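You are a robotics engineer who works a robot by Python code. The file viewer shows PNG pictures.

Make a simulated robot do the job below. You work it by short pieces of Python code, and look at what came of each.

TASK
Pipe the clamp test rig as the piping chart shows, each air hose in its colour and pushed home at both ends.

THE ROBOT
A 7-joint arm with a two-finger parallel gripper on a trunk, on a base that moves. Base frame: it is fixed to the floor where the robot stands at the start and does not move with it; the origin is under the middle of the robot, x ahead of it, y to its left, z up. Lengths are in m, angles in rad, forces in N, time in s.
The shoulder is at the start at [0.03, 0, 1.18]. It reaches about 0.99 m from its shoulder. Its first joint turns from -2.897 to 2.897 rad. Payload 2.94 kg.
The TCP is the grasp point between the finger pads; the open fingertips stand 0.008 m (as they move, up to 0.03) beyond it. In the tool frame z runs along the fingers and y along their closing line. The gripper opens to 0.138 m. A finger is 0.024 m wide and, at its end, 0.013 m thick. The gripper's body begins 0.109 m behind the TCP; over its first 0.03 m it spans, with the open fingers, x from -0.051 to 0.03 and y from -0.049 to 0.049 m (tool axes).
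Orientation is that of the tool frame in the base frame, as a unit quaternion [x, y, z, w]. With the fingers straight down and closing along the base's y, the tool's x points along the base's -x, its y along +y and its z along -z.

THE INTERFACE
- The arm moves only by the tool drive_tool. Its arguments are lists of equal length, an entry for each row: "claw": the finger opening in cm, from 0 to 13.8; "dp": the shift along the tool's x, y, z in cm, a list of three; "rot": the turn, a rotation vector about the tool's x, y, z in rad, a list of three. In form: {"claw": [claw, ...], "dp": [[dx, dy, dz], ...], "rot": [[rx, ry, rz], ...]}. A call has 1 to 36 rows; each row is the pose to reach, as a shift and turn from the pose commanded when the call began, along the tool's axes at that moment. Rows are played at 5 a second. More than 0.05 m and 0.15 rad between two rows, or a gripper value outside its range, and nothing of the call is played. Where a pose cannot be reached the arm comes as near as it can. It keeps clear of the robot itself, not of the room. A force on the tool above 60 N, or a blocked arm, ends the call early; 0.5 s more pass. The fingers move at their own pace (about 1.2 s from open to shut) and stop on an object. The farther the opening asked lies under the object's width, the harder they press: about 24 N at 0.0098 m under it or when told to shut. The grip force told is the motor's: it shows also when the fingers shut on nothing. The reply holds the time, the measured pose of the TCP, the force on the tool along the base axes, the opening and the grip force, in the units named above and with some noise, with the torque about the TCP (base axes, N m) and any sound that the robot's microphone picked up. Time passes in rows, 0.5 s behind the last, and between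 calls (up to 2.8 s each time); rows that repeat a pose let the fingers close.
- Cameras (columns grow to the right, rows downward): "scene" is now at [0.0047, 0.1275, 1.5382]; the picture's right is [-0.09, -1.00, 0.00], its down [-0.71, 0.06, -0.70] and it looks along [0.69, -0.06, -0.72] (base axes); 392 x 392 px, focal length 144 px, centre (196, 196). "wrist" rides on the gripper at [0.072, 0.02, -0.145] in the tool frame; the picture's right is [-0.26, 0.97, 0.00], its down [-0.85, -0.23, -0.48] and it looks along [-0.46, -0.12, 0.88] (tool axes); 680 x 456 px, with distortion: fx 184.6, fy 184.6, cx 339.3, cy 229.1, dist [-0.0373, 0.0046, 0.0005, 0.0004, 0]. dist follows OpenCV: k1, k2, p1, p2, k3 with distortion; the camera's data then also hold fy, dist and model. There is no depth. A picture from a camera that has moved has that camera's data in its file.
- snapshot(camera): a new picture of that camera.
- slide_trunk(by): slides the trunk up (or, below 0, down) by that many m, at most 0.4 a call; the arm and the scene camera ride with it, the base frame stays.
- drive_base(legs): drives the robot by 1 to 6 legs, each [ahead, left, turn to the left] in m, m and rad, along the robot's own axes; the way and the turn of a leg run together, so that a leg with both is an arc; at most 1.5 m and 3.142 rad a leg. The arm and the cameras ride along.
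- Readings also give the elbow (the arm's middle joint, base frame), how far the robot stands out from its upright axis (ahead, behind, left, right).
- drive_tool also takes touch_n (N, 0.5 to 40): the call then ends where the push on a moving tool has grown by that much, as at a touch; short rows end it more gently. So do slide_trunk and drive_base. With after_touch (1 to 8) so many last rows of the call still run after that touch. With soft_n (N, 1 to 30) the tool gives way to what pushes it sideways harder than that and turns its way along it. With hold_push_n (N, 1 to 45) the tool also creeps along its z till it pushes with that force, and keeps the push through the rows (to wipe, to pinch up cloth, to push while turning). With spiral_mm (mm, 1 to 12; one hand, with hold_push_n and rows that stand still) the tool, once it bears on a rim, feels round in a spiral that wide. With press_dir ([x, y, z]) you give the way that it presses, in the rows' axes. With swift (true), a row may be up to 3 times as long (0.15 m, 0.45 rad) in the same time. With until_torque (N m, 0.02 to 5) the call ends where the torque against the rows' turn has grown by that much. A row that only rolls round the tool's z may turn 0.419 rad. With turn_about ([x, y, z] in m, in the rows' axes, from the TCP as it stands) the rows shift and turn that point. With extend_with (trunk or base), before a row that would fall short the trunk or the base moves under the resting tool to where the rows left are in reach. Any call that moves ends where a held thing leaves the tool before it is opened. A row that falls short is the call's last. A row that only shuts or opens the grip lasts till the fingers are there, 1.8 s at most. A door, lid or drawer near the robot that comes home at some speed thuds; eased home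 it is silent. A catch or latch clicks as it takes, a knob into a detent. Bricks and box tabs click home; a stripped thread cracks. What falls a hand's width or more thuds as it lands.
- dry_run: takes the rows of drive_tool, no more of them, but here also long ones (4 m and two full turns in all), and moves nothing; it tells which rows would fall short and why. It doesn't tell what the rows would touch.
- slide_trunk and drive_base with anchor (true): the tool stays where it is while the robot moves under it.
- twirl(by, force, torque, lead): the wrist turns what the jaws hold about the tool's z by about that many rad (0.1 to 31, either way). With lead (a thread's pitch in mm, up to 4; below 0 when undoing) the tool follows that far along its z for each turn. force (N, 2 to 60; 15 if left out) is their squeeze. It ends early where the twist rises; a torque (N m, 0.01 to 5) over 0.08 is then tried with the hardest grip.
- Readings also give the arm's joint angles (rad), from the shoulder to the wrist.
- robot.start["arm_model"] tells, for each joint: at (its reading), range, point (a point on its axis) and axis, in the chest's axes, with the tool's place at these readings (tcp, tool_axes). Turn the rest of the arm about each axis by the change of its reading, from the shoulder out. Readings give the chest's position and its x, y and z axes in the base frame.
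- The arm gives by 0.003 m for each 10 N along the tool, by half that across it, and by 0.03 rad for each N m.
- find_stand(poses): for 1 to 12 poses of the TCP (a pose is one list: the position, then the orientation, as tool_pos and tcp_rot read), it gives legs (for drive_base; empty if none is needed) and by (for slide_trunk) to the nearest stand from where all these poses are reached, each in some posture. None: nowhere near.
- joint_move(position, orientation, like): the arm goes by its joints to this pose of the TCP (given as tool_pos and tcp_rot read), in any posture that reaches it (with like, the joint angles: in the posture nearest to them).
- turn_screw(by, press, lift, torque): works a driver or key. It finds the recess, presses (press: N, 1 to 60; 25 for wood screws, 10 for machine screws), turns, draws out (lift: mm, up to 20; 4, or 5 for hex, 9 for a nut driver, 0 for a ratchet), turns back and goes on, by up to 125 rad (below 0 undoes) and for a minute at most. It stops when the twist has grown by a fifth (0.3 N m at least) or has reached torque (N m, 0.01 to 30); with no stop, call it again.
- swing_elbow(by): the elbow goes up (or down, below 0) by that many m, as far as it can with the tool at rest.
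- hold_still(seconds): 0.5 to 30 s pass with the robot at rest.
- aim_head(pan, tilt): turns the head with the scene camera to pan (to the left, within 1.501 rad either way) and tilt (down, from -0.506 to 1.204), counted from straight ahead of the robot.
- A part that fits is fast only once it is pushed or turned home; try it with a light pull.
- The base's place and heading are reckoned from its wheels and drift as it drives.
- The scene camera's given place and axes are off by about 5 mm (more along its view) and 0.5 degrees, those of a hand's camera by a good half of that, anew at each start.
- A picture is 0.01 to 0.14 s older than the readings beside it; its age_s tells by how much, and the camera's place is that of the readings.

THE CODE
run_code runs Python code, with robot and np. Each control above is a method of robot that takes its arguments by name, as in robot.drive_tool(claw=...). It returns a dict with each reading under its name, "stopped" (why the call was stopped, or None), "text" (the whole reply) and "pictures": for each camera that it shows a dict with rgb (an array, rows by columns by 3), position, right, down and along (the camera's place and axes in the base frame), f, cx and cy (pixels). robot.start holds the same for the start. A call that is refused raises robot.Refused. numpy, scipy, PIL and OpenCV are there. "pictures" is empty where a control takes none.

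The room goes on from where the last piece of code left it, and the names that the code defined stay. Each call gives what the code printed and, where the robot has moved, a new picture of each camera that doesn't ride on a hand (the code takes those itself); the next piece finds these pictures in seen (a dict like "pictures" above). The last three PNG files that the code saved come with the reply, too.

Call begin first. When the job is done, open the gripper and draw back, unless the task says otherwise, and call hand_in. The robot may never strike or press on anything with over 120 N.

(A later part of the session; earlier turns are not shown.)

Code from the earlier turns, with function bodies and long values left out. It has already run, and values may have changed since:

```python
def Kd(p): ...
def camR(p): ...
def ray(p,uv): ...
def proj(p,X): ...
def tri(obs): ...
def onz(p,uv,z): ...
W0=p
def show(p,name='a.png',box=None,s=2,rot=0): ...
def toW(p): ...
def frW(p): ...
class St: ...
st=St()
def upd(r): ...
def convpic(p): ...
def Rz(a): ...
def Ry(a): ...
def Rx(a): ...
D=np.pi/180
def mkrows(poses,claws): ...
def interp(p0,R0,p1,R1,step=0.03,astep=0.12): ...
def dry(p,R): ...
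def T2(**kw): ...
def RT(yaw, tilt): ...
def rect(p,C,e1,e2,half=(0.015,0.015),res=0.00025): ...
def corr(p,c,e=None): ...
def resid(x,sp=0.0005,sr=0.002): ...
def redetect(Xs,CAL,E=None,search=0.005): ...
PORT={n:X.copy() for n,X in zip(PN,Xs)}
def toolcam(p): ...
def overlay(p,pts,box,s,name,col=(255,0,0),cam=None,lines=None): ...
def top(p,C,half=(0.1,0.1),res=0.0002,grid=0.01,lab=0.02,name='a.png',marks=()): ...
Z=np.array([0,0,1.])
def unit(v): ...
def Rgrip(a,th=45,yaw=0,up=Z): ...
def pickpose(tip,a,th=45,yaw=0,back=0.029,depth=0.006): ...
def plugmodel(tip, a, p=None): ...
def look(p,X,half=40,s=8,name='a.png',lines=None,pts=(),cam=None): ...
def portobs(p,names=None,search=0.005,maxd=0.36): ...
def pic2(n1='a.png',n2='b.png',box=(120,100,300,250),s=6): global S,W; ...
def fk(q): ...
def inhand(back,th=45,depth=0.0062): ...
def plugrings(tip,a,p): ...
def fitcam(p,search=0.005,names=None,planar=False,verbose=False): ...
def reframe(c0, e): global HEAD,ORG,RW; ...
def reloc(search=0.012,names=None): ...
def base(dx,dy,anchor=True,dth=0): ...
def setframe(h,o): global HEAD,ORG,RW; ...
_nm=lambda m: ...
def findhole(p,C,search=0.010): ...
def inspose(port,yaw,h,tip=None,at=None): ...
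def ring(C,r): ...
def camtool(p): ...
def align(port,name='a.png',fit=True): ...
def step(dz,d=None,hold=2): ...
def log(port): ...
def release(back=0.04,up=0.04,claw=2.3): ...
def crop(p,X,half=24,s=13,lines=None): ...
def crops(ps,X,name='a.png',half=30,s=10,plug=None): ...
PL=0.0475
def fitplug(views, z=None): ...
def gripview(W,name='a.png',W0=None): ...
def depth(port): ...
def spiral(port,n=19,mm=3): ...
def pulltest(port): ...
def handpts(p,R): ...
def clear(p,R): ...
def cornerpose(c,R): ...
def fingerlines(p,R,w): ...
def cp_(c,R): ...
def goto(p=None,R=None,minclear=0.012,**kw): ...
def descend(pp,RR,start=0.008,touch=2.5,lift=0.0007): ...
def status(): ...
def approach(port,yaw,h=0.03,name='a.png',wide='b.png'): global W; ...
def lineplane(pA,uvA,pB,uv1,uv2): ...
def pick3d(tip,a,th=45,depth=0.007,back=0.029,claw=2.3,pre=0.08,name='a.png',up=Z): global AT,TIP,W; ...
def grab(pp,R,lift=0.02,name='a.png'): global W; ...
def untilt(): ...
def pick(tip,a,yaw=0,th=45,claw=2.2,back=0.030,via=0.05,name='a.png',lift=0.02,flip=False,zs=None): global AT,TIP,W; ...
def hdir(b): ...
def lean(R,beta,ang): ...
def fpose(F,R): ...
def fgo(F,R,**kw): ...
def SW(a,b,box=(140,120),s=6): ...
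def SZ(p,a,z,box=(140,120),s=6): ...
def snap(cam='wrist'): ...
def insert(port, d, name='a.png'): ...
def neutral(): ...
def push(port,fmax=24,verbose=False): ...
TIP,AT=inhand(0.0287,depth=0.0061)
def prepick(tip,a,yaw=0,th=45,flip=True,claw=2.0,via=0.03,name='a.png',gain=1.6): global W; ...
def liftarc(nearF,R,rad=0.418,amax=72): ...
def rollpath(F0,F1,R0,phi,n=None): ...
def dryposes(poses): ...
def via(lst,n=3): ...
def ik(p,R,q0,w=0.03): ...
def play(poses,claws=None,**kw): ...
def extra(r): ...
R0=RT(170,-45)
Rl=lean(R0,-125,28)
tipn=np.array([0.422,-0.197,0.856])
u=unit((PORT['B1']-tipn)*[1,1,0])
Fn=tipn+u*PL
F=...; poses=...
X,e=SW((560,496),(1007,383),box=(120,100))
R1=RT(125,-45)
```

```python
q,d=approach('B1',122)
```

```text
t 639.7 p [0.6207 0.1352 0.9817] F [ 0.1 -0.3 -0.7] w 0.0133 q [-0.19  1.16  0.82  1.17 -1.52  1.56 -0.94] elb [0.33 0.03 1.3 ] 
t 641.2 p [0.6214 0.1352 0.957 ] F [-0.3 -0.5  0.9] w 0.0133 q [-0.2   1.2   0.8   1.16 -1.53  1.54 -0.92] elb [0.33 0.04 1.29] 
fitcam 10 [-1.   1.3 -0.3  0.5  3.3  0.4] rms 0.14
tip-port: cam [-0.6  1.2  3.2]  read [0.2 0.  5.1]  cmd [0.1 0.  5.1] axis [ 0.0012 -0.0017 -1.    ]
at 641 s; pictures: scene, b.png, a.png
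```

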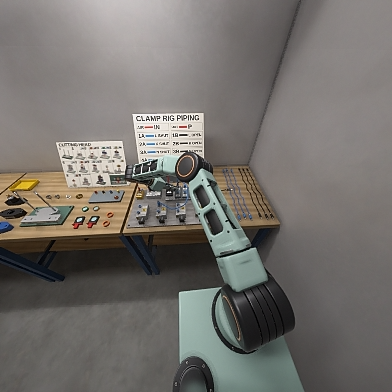

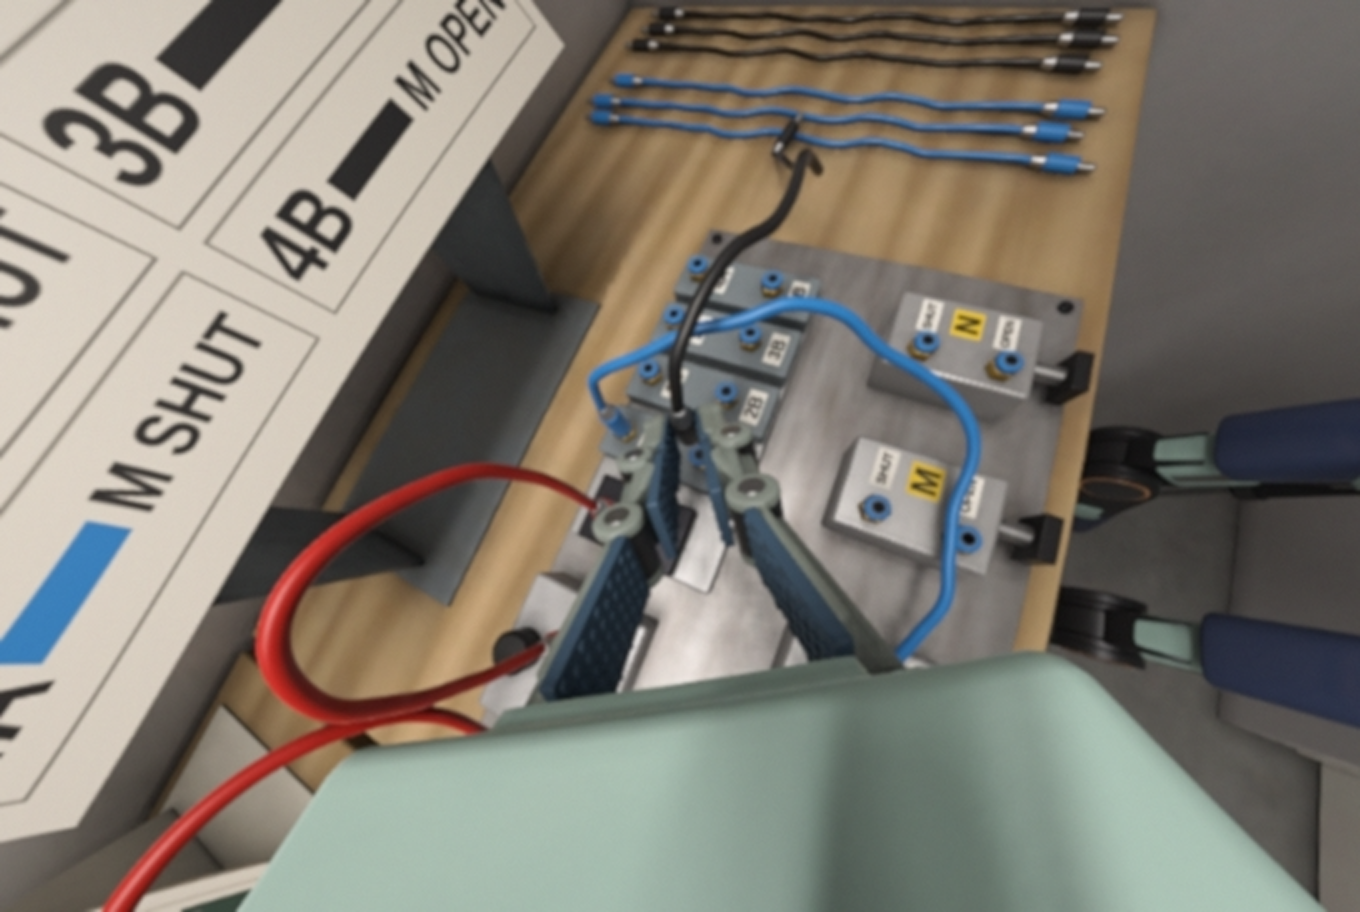

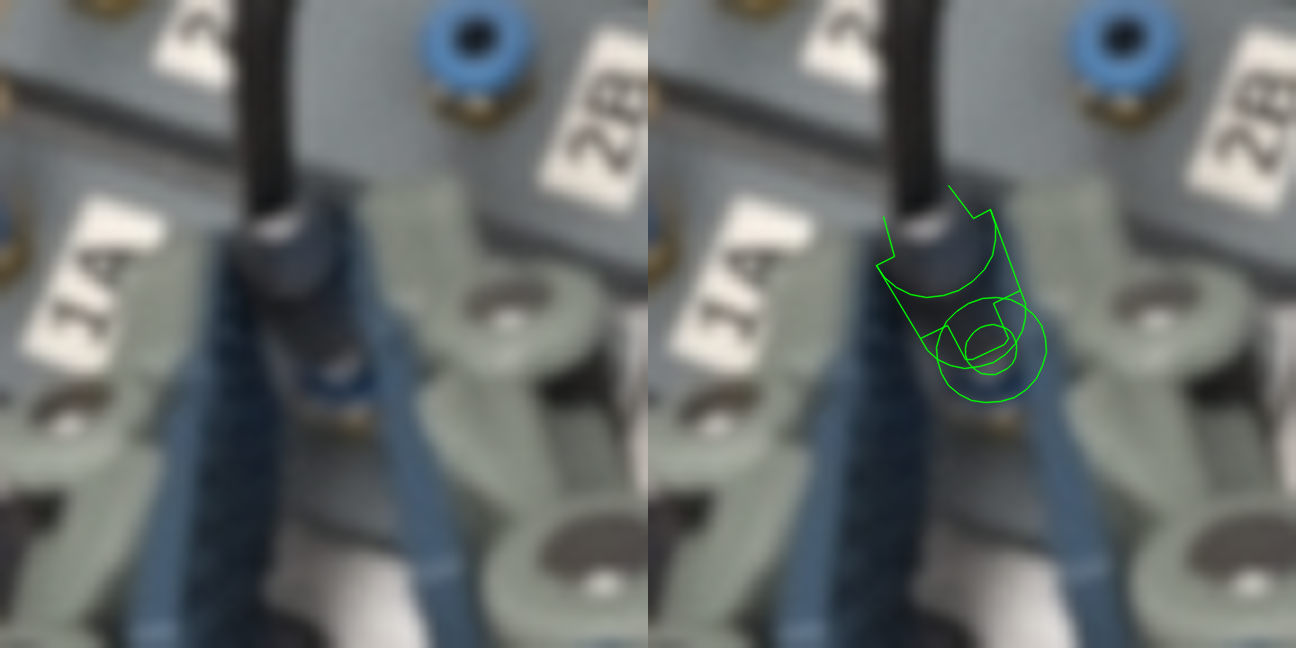

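```python
ok=insert('B1',d)
```

```text
try 0 0
1:-1 -1:1 -2:2 -4:3 -5:5 -7:3 -8:5 -10:7 -11:9 -13:11 -14:12 -16:14 -17:16 -19:13['heard: snap']
 cmd [  0.  -0. -19.] read [  1.3  -1.6 -11.9] F [ 0.2 -0.7 12.8] T [-0.25 -0.15 -0.02] w 0.0133 ['heard: snap']
 cmd [ 0.  -0.  -8.9] read [ -0.5  -0.4 -10.5] F [ 1.6  0.1 -6.5] T [ 0.16 -0.01  0.04] w 0.0133 []
HELD
fitcam 9 [-0.2  1.4  0.7  0.3  1.7  0.9] rms 0.15
tip-port: cam [ -0.4   0.4 -12.9]  read [ -0.4  -0.4 -10.5]  cmd [  0.   -0.  -12.4] axis [-0.0011  0.001  -1.    ]
RESULT B1 ok
at 657 s; pictures: scene, a.png
```

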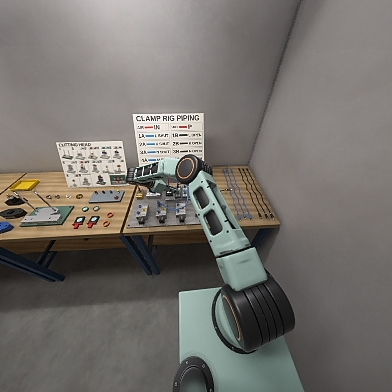

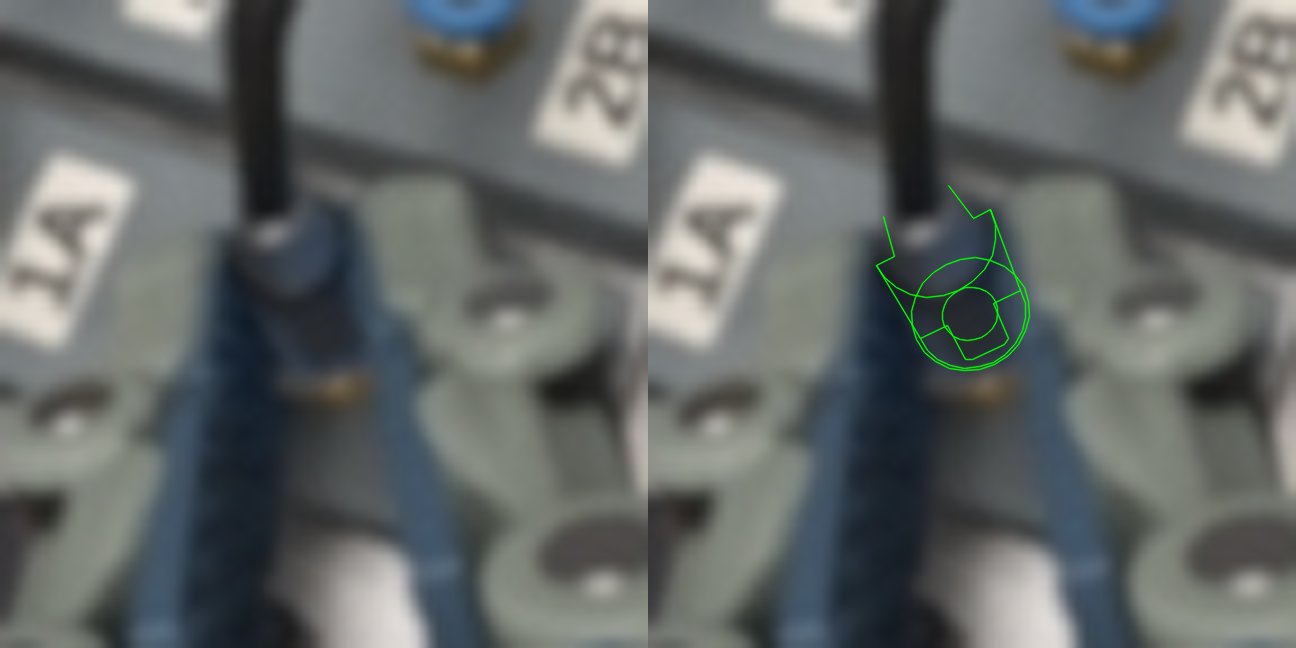

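```python
release(0.06,0.06)
goto(st.cp+np.array([-0.03,0,0.10]))
pic2(n1='c.png')
print(dry([0.62,-0.17,1.12],RT(100,-30)))
goto([0.62,-0.17,1.12],RT(100,-30),hold=3); status()
W1=snap(); show(W1,'a.png')
```

```text
t 660.8 p [0.5886 0.1862 1.006 ] F [-0.2 -0.3  1.2] w 0.0229 q [-0.28  1.14  0.85  1.13 -1.48  1.65 -0.92] elb [0.31 0.06 1.31] 
every row is in reach
t 665.3 p [ 0.6184 -0.1705  1.1199] F [ 0.2 -0.6  0. ] w 0.0229 q [ 0.47  0.88  0.98  1.21 -1.21  1.55 -1.25] elb [ 0.27 -0.16  1.39]
at 665 s; pictures: scene, c.png, b.png, a.png
```

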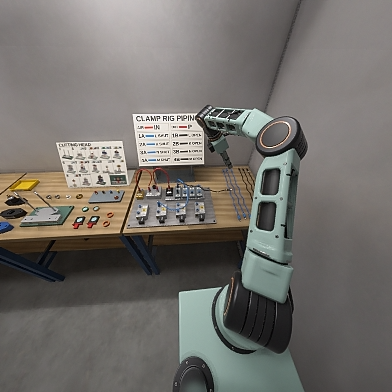

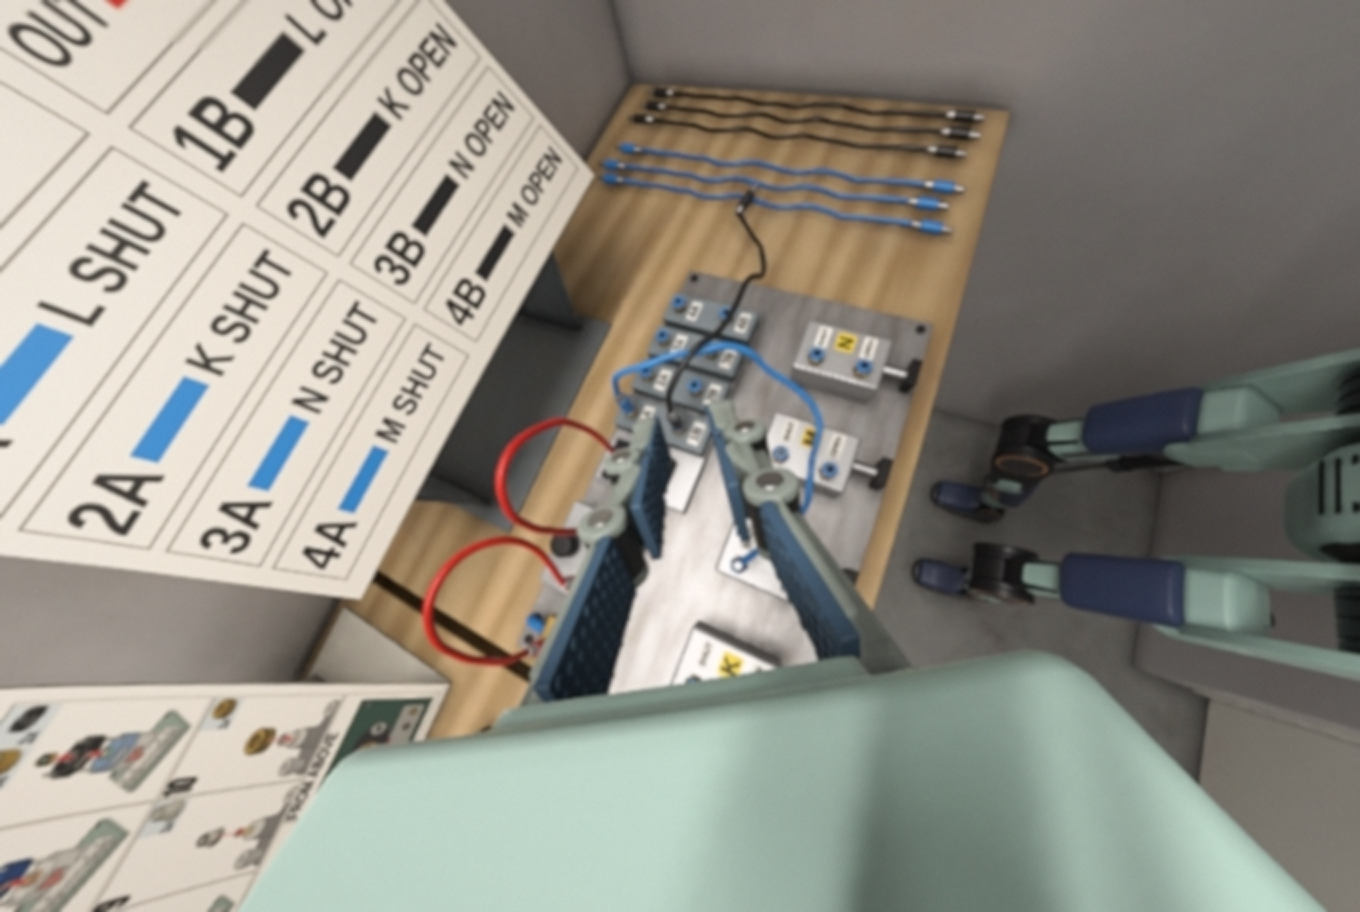

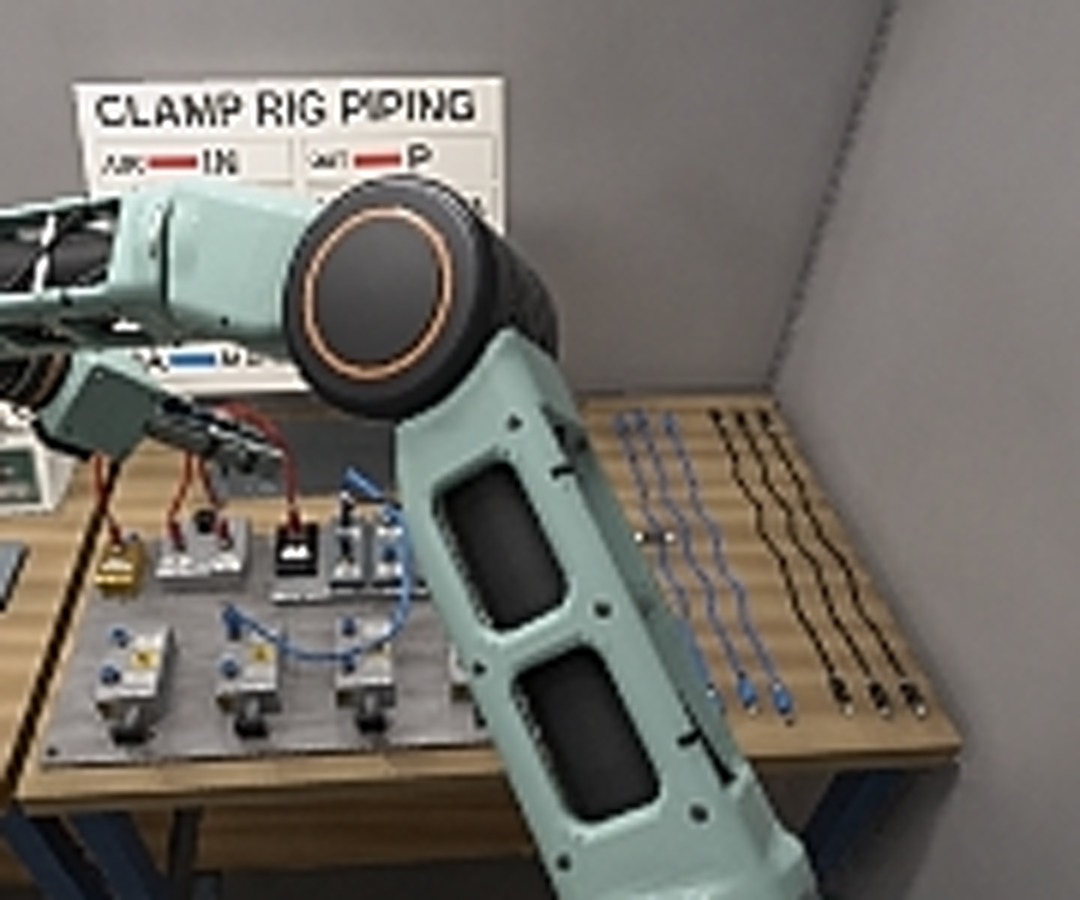

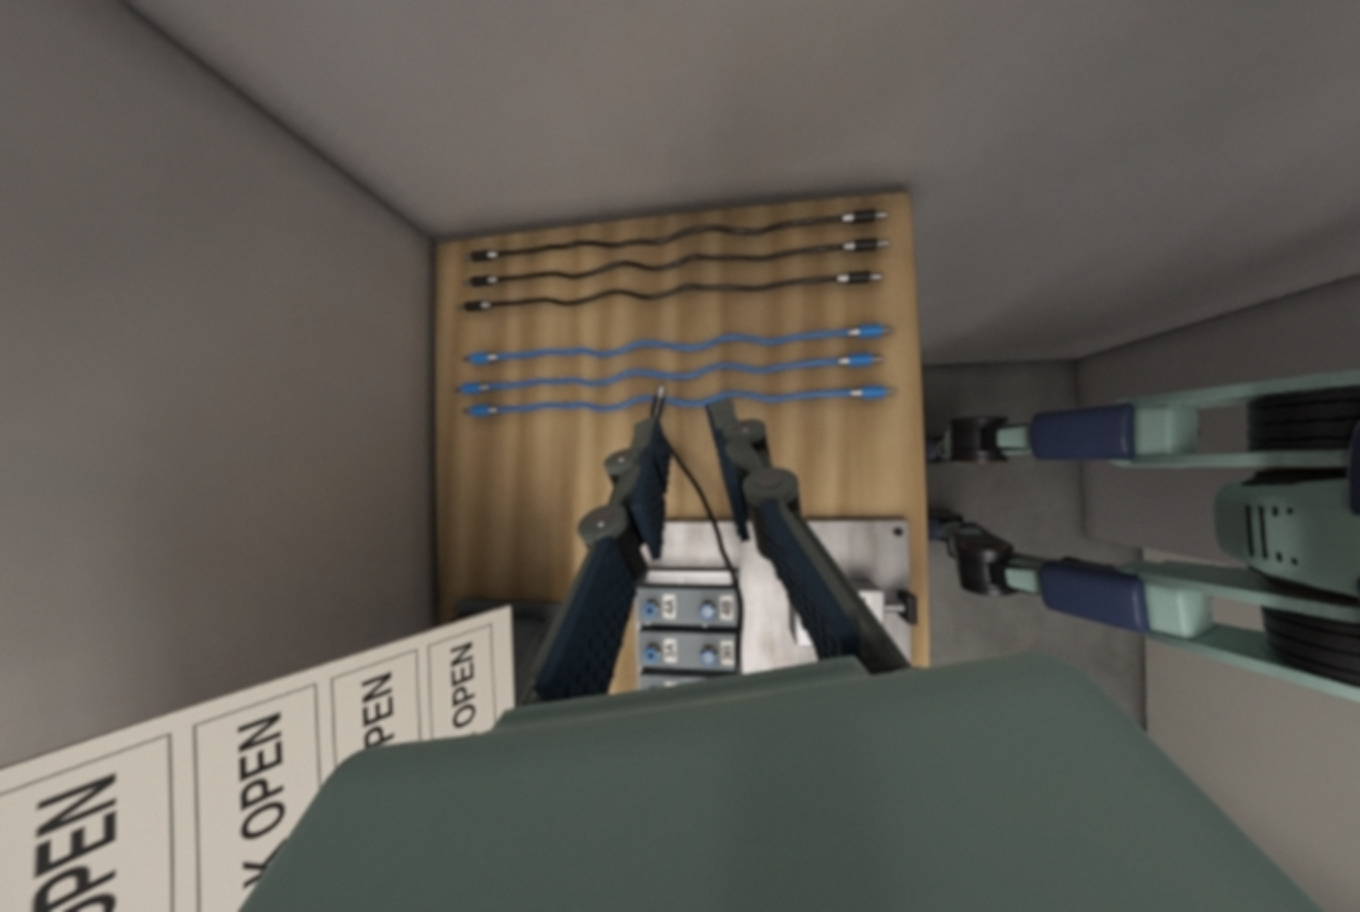

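```python
Xg=onz(W1,(330,201),0.86); print(Xg)
Ra=RT(90,-45)
goto(Xg+np.array([-0.03,0.045,0.06]),Ra,hold=3); status(); Wa=snap()
goto(Xg+np.array([0.012,0.03,0.075]),RT(90,-30),hold=3); status(); Wb=snap()
def br(p,g=1.6):
    q=dict(p); q['rgb']=np.clip(p['rgb'].astype(float)*g,0,255).astype(np.uint8); return q
crops([br(Wa),br(Wb)],Xg,half=32,s=10)
show(Wb,'b.png')
```

```text
[ 0.6737 -0.2447  0.86  ]
t 667.5 p [ 0.6446 -0.1995  0.9196] F [-0.8  0.4 -0.6] w 0.0229 q [ 0.24  1.27  0.68  1.04 -1.46  1.49 -0.92] elb [ 0.34 -0.12  1.26] 
t 668.7 p [ 0.6851 -0.2152  0.935 ] F [-0.8  0.6  0.4] w 0.0229 q [ 0.28  1.32  0.79  0.73 -1.31  1.45 -1.24] elb [ 0.35 -0.13  1.24]
at 669 s; pictures: scene, a.png, b.png
```

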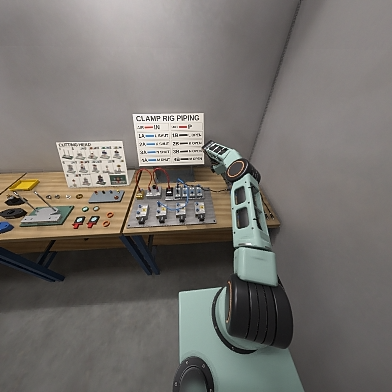

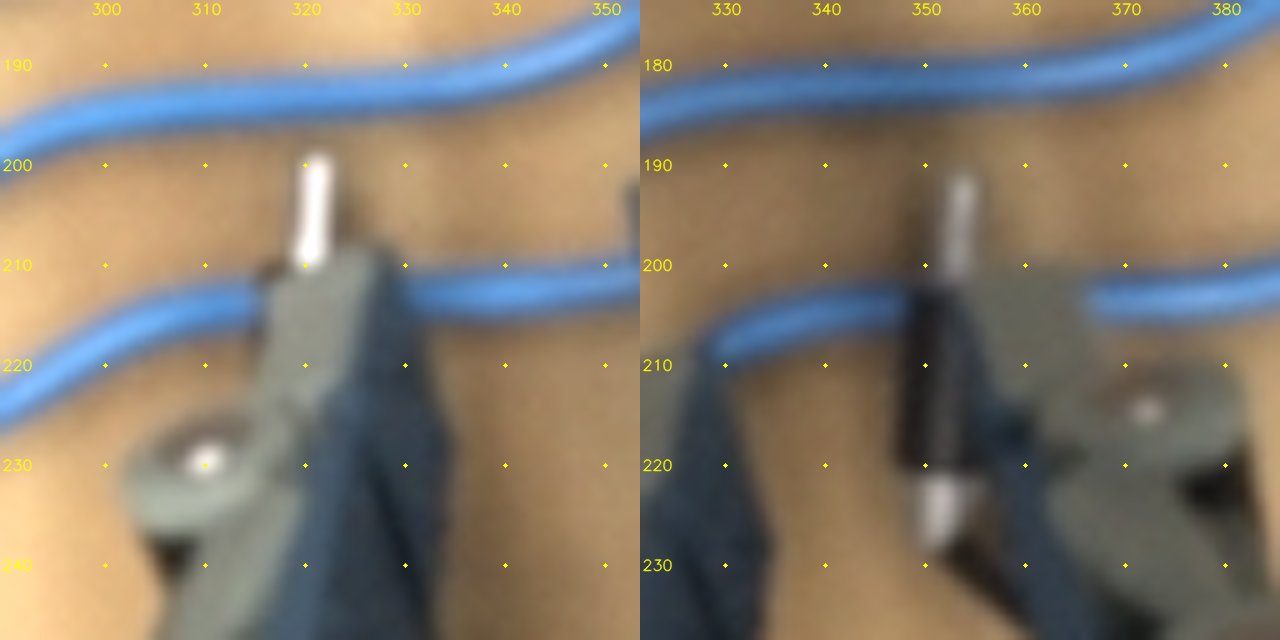

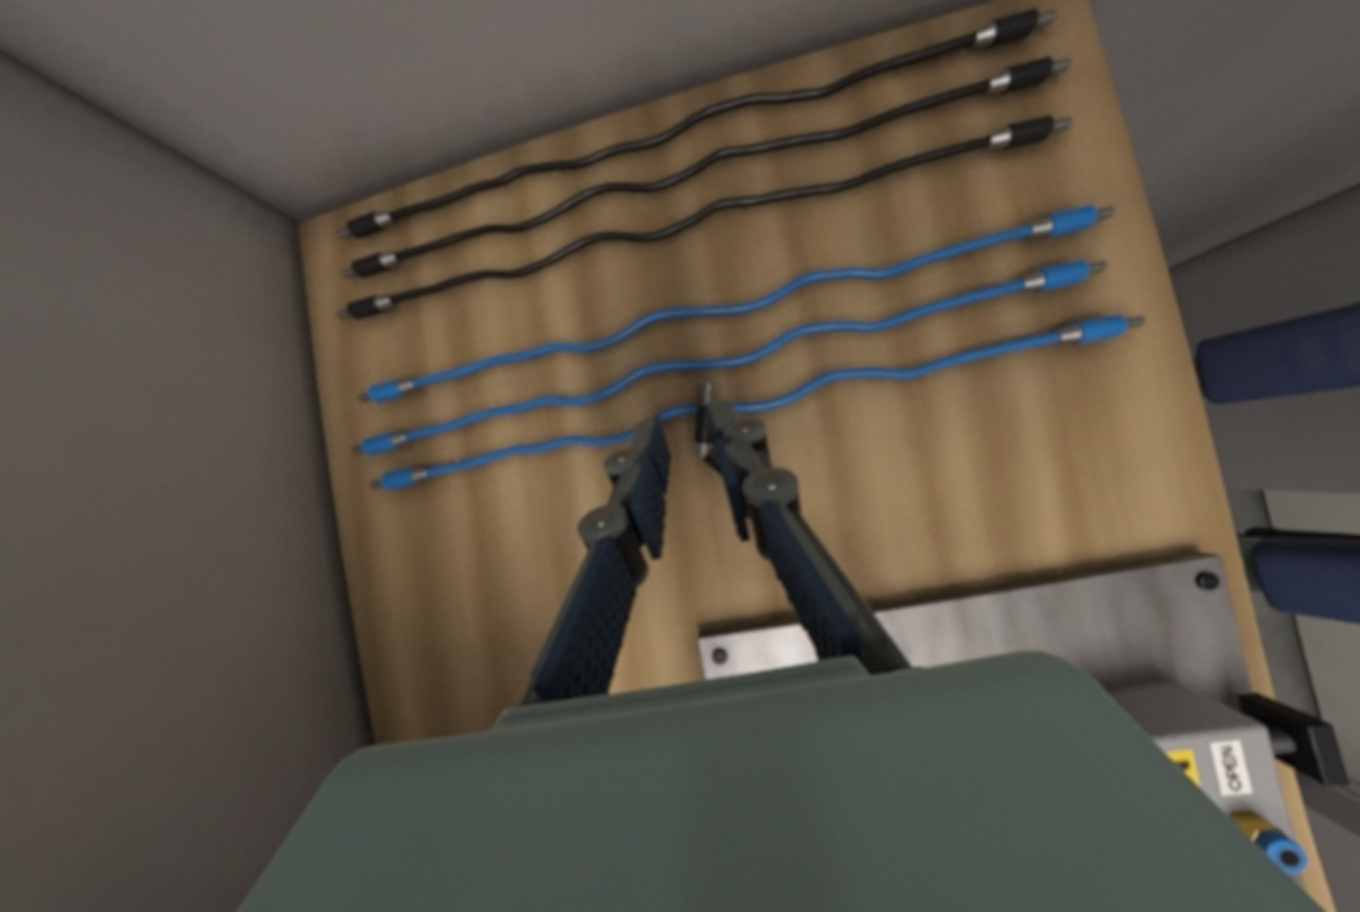

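```python
goto(Xg+np.array([-0.07,0.04,0.05]),RT(90,-30),hold=3); status(); Wa=snap()
goto(Xg+np.array([0.005,0.06,0.05]),RT(90,-30),hold=3); status(); Wb=snap()
crops([br(Wa,1.3),br(Wb)],Xg,half=32,s=10)
```

```text
t 670.0 p [ 0.6033 -0.203   0.9101] F [ 0.6 -0.2 -0.3] w 0.0229 q [ 0.47  1.16  0.82  1.3  -1.36  1.34 -0.91] elb [ 0.31 -0.19  1.3 ] 
t 671.3 p [ 0.6779 -0.1842  0.9099] F [ 0.1  0.3 -1. ] w 0.0229 q [ 0.26  1.34  0.79  0.79 -1.32  1.44 -1.15] elb [ 0.35 -0.13  1.24]
at 671 s; pictures: scene, a.png
```

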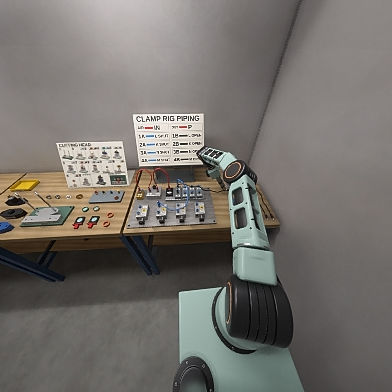

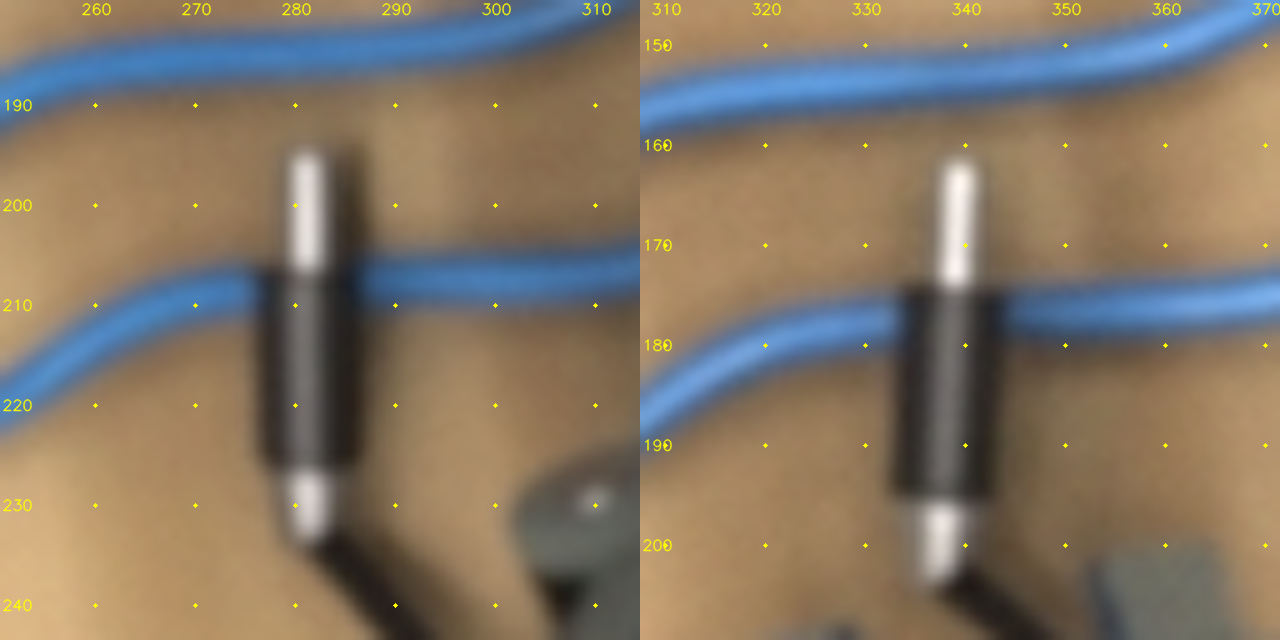

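```python
tip,a=fitplug([(Wa,(281.4,194.7),(281.4,233.7)),(Wb,(339.3,161.4),(337.3,204.0))])
crops([br(Wa,1.3),br(Wb)],Xg,half=32,s=10,plug=(tip,a))
```

```text
tri [ 0.6703 -0.2639  0.8617] [ 0.6849 -0.2193  0.852 ] 0.0479 0.0007 0.0012
tip [ 0.6704 -0.2637  0.8617] a [-0.3042 -0.9305  0.204 ] pitch -11.8 yaw -108.1
at 671 s; pictures: a.png
```

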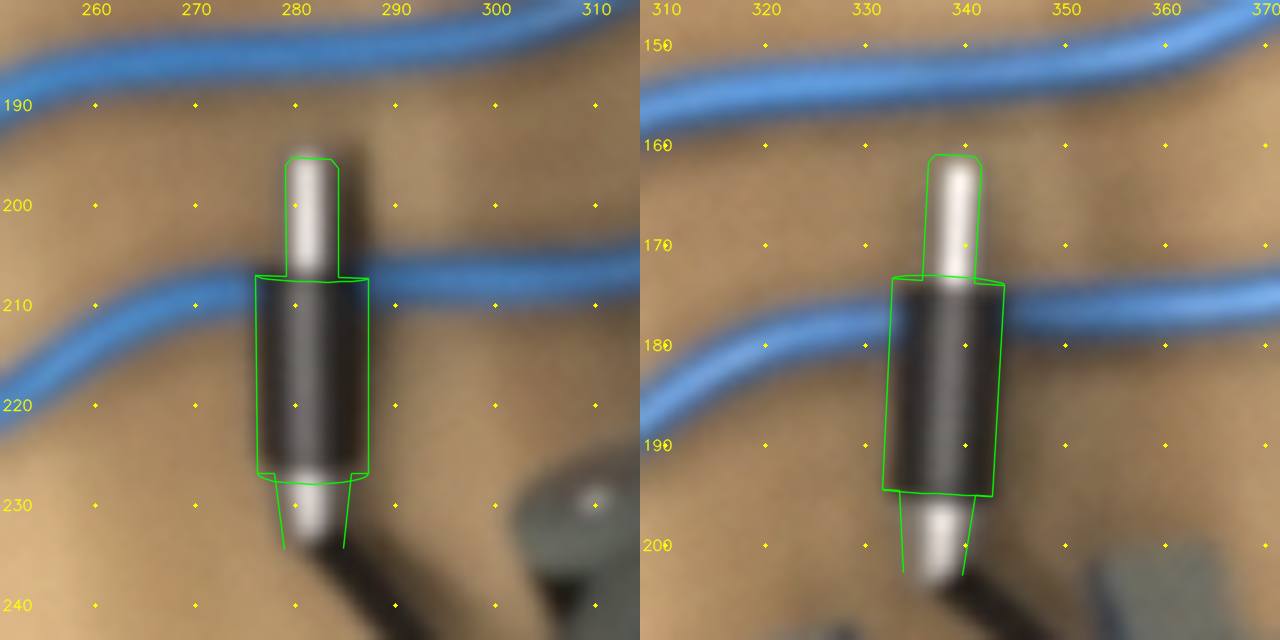

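```python
a=unit(np.array([-0.3042,-0.9305,0.235])); mid=np.array([0.6776,-0.2416,0.8600]); tip=mid+a*PL/2
pp,RR=pickpose(tip,a,th=45,back=0.030,depth=0.0065); print(pp,clear(pp,RR))
goto(pp+Z*0.04,RR,claw=2.2)
dz=descend(pp-Z*0.0015,RR,start=0.01,lift=0.0028)
TIP,AT=inhand(0.030,depth=0.0061)
W0=br(snap(),1.5); gripview(W0); status()
```

```text
[ 0.6849 -0.2192  0.878 ] {'chart': np.float64(0.003), 'wall': np.float64(0.226), 'reach': np.float64(0.777)}
Traceback (most recent call last):
  File "code130", line 3, in <module>
    goto(pp+Z*0.04,RR,claw=2.2)
    ~~~~^^^^^^^^^^^^^^^^^^^^^^^
  File "code50", line 8, in goto
    if c['chart']<min(minclear,c0['chart']-0.0005) or c['wall']<min(minclear,c0['wall']-0.0005): raise RuntimeError('clearance %s at %s'%(c,pi))
                                                                                                 ^^^^^^^^^^^^^^^^^^^^^^^^^^^^^^^^^^^^^^^^^^^^^^^
RuntimeError: clearance {'chart': np.float64(0.011), 'wall': np.float64(0.249), 'reach': np.float64(0.721)} at [ 0.6816 -0.2018  0.914 ]
at 671 s; pictures: none, as the robot has not moved
```

```python
base(0.07,0,anchor=True)
pp,RR=pickpose(tip,a,th=45,yaw=18,back=0.030,depth=0.0065); print(pp,clear(pp,RR))
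goto(pp+Z*0.03,RR,claw=2.6,hold=3); status(); Wc=snap()
crops([br(Wc,1.4)],tip-a*0.024,half=40,s=9,plug=(tip,a)); show(Wc,'b.png')
```

```text
[] chest [ 0.0394 -0.0587  1.1827]
t 673.2 p [ 0.6782 -0.1838  0.9097] F [ 0.9 -0.2 -0.2] w 0.0229 q [ 0.43  1.18  0.82  1.28 -1.35  1.35 -0.89] elb [ 0.39 -0.17  1.3 ] 
[ 0.6795 -0.2183  0.878 ] {'chart': np.float64(0.025), 'wall': np.float64(0.232), 'reach': np.float64(0.636)}
t 674.9 p [ 0.679  -0.2186  0.9085] F [ 0.7 -0.8  0.5] w 0.0256 q [ 0.19  1.29  0.57  1.18 -1.57  1.56 -0.74] elb [ 0.42 -0.11  1.25]
at 675 s; pictures: scene, a.png, b.png
```

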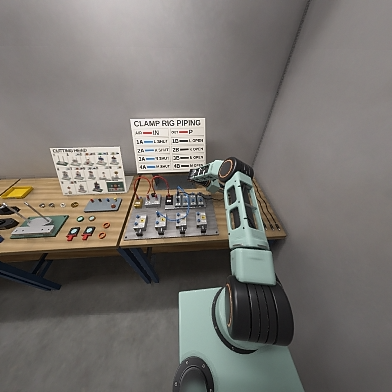

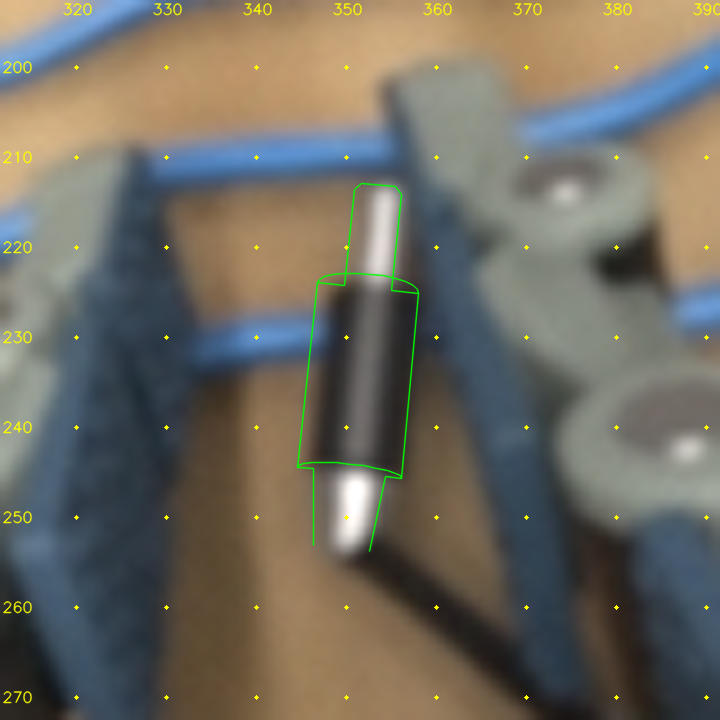

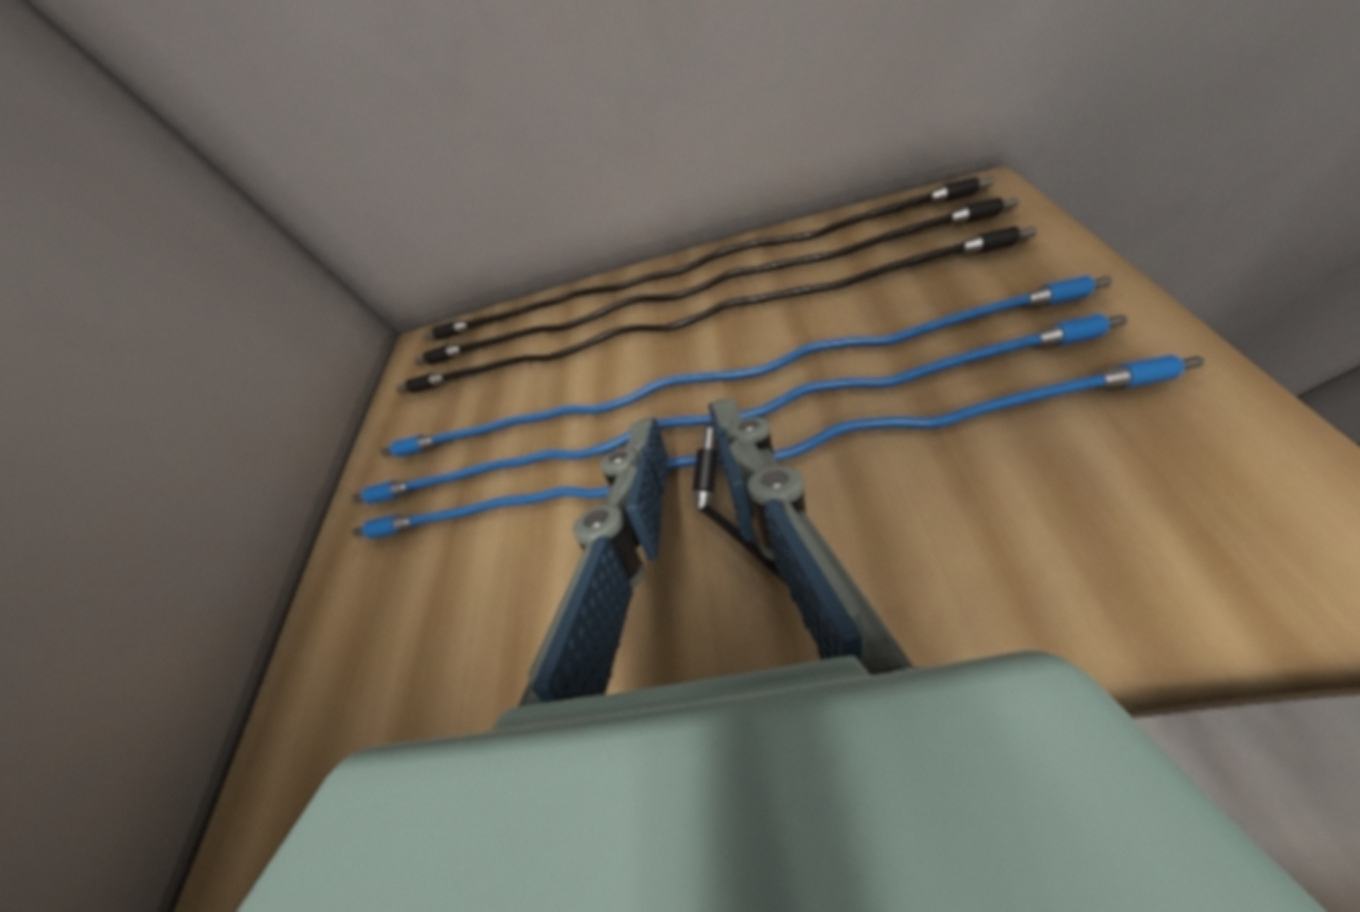

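```python
pp=pp+np.array([-0.0005,0.0005,0])
dz=descend(pp-Z*0.0015,RR,start=0.01,lift=0.0028)
TIP,AT=inhand(0.030,depth=0.0061)
W0=br(snap(),1.4); status()
if abs(dz)<0.0035:
    goto(claw=0,hold=3); print('w',st.w)
    goto(st.cp+np.array([-0.005,0.005,0.025]),step=0.008,hold=1); status()
W=br(snap(),1.4); gripview(W,W0=W0); show(W,'b.png')
```

```text
touch dz -0.0011
t 678.8 p [ 0.679  -0.2179  0.8785] F [ 0.6  0.1 -0.9] w 0.0256 q [ 0.17  1.35  0.54  1.12 -1.57  1.53 -0.72] elb [ 0.42 -0.1   1.23] 
w 0.0128
t 681.4 p [ 0.6741 -0.214   0.9038] F [0.9 1.  0.4] w 0.0128 q [ 0.17  1.28  0.55  1.19 -1.55  1.55 -0.71] elb [ 0.42 -0.1   1.26]
at 681 s; pictures: scene, a.png, b.png
```

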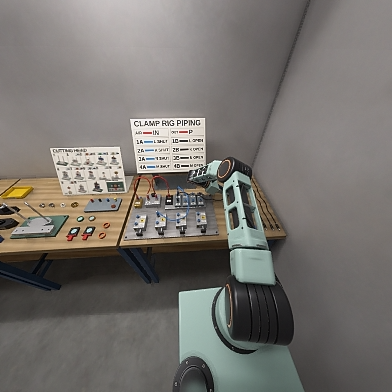

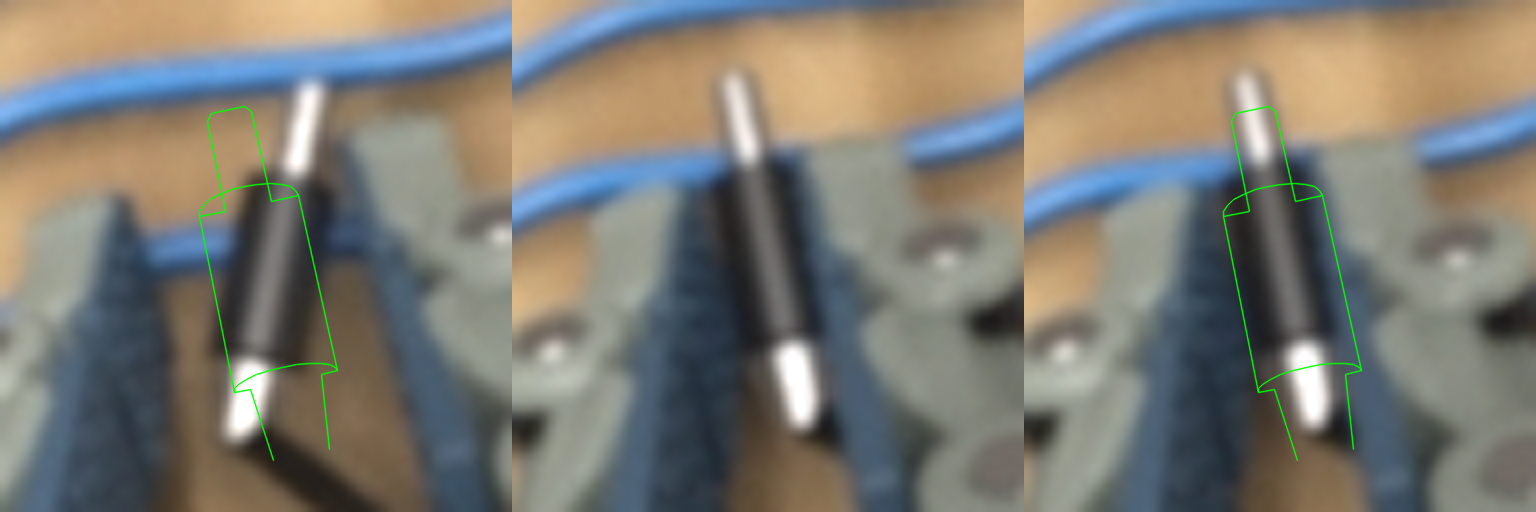

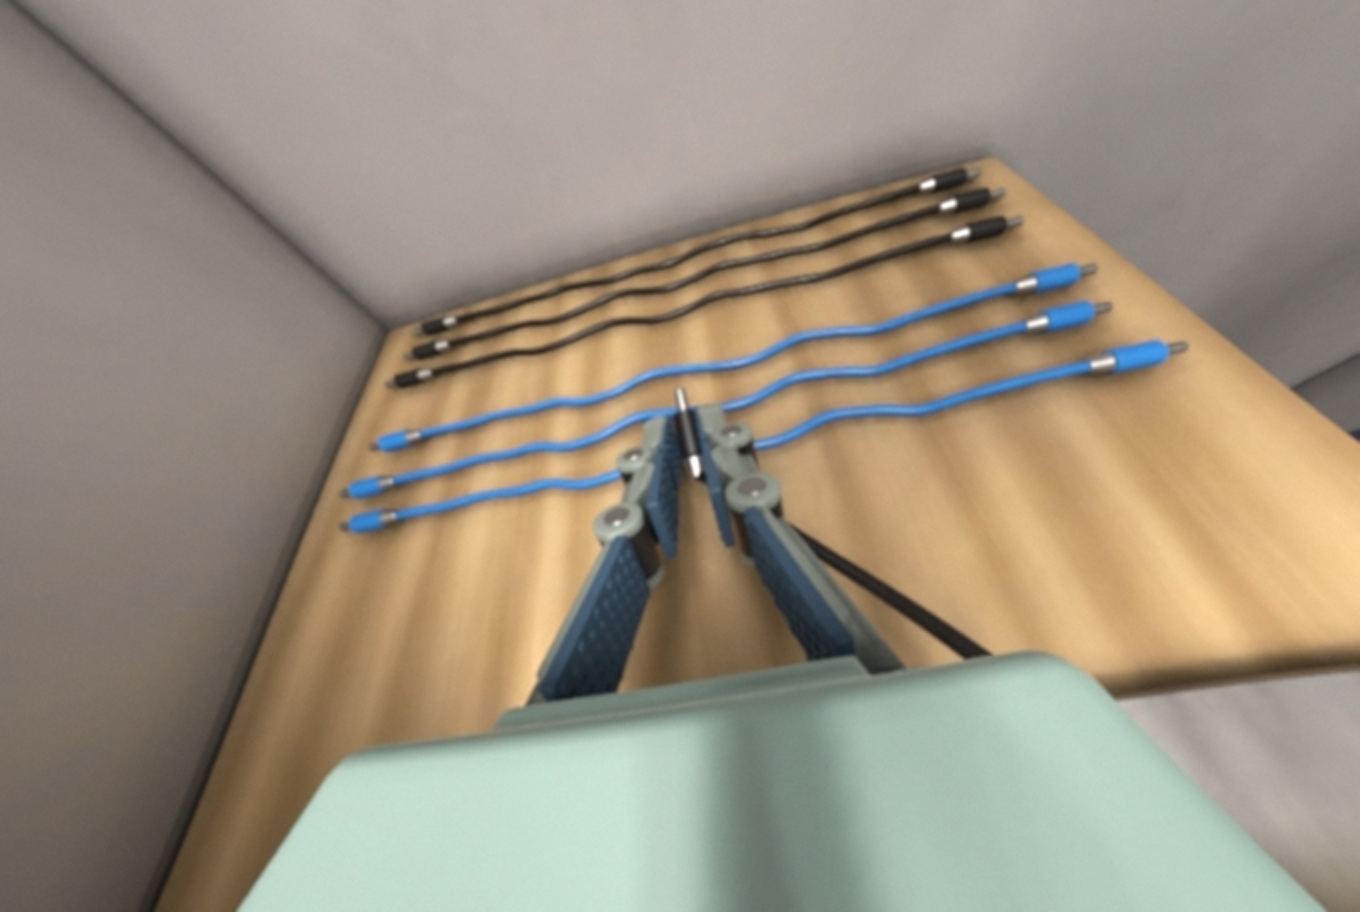

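```python
TIP,AT=inhand(0.0335,depth=0.0061)
fgo([0.60,-0.17,0.97],RT(80,-45))
fgo([0.52,-0.09,1.03],RT(55,0))
base(-0.11,0.03,anchor=True)
print(dry(fpose([0.46,0.08,1.04],RT(15,40)),RT(15,40))); print(dry(*inspose('LO',5,-0.02)))
fgo([0.46,0.08,1.05],RT(15,40),hold=2)
pic2()
```

```text
t 683.3 p [ 0.5997 -0.1702  0.9928] F [ 0.7 -0.4 -0.3] w 0.0128 q [ 0.33  0.98  0.74  1.48 -1.26  1.59 -0.62] elb [ 0.37 -0.14  1.36] 
t 685.3 p [ 0.5099 -0.1041  1.0456] F [ 0.1  0.3 -1. ] w 0.0128 q [ 1.02  0.66  1.21  1.92 -0.71  1.07 -0.46] elb [ 0.22 -0.24  1.46] 
[] chest [-0.0704 -0.0279  1.1831]
t 688.2 p [ 0.5109 -0.1042  1.0448] F [ 0.6 -0.6 -0.1] w 0.0128 q [ 0.78  0.87  1.07  1.48 -0.78  1.26 -0.58] elb [ 0.18 -0.21  1.4 ] 
every row is in reach
every row is in reach
t 691.2 p [0.4364 0.0726 1.0517] F [-0.2 -0.6  0.2] w 0.0128 q [-0.23  0.16 -0.05  2.39 -0.48 -0.12  0.41] elb [ 0.05 -0.01  1.53]
at 691 s; pictures: scene, a.png, b.png
```

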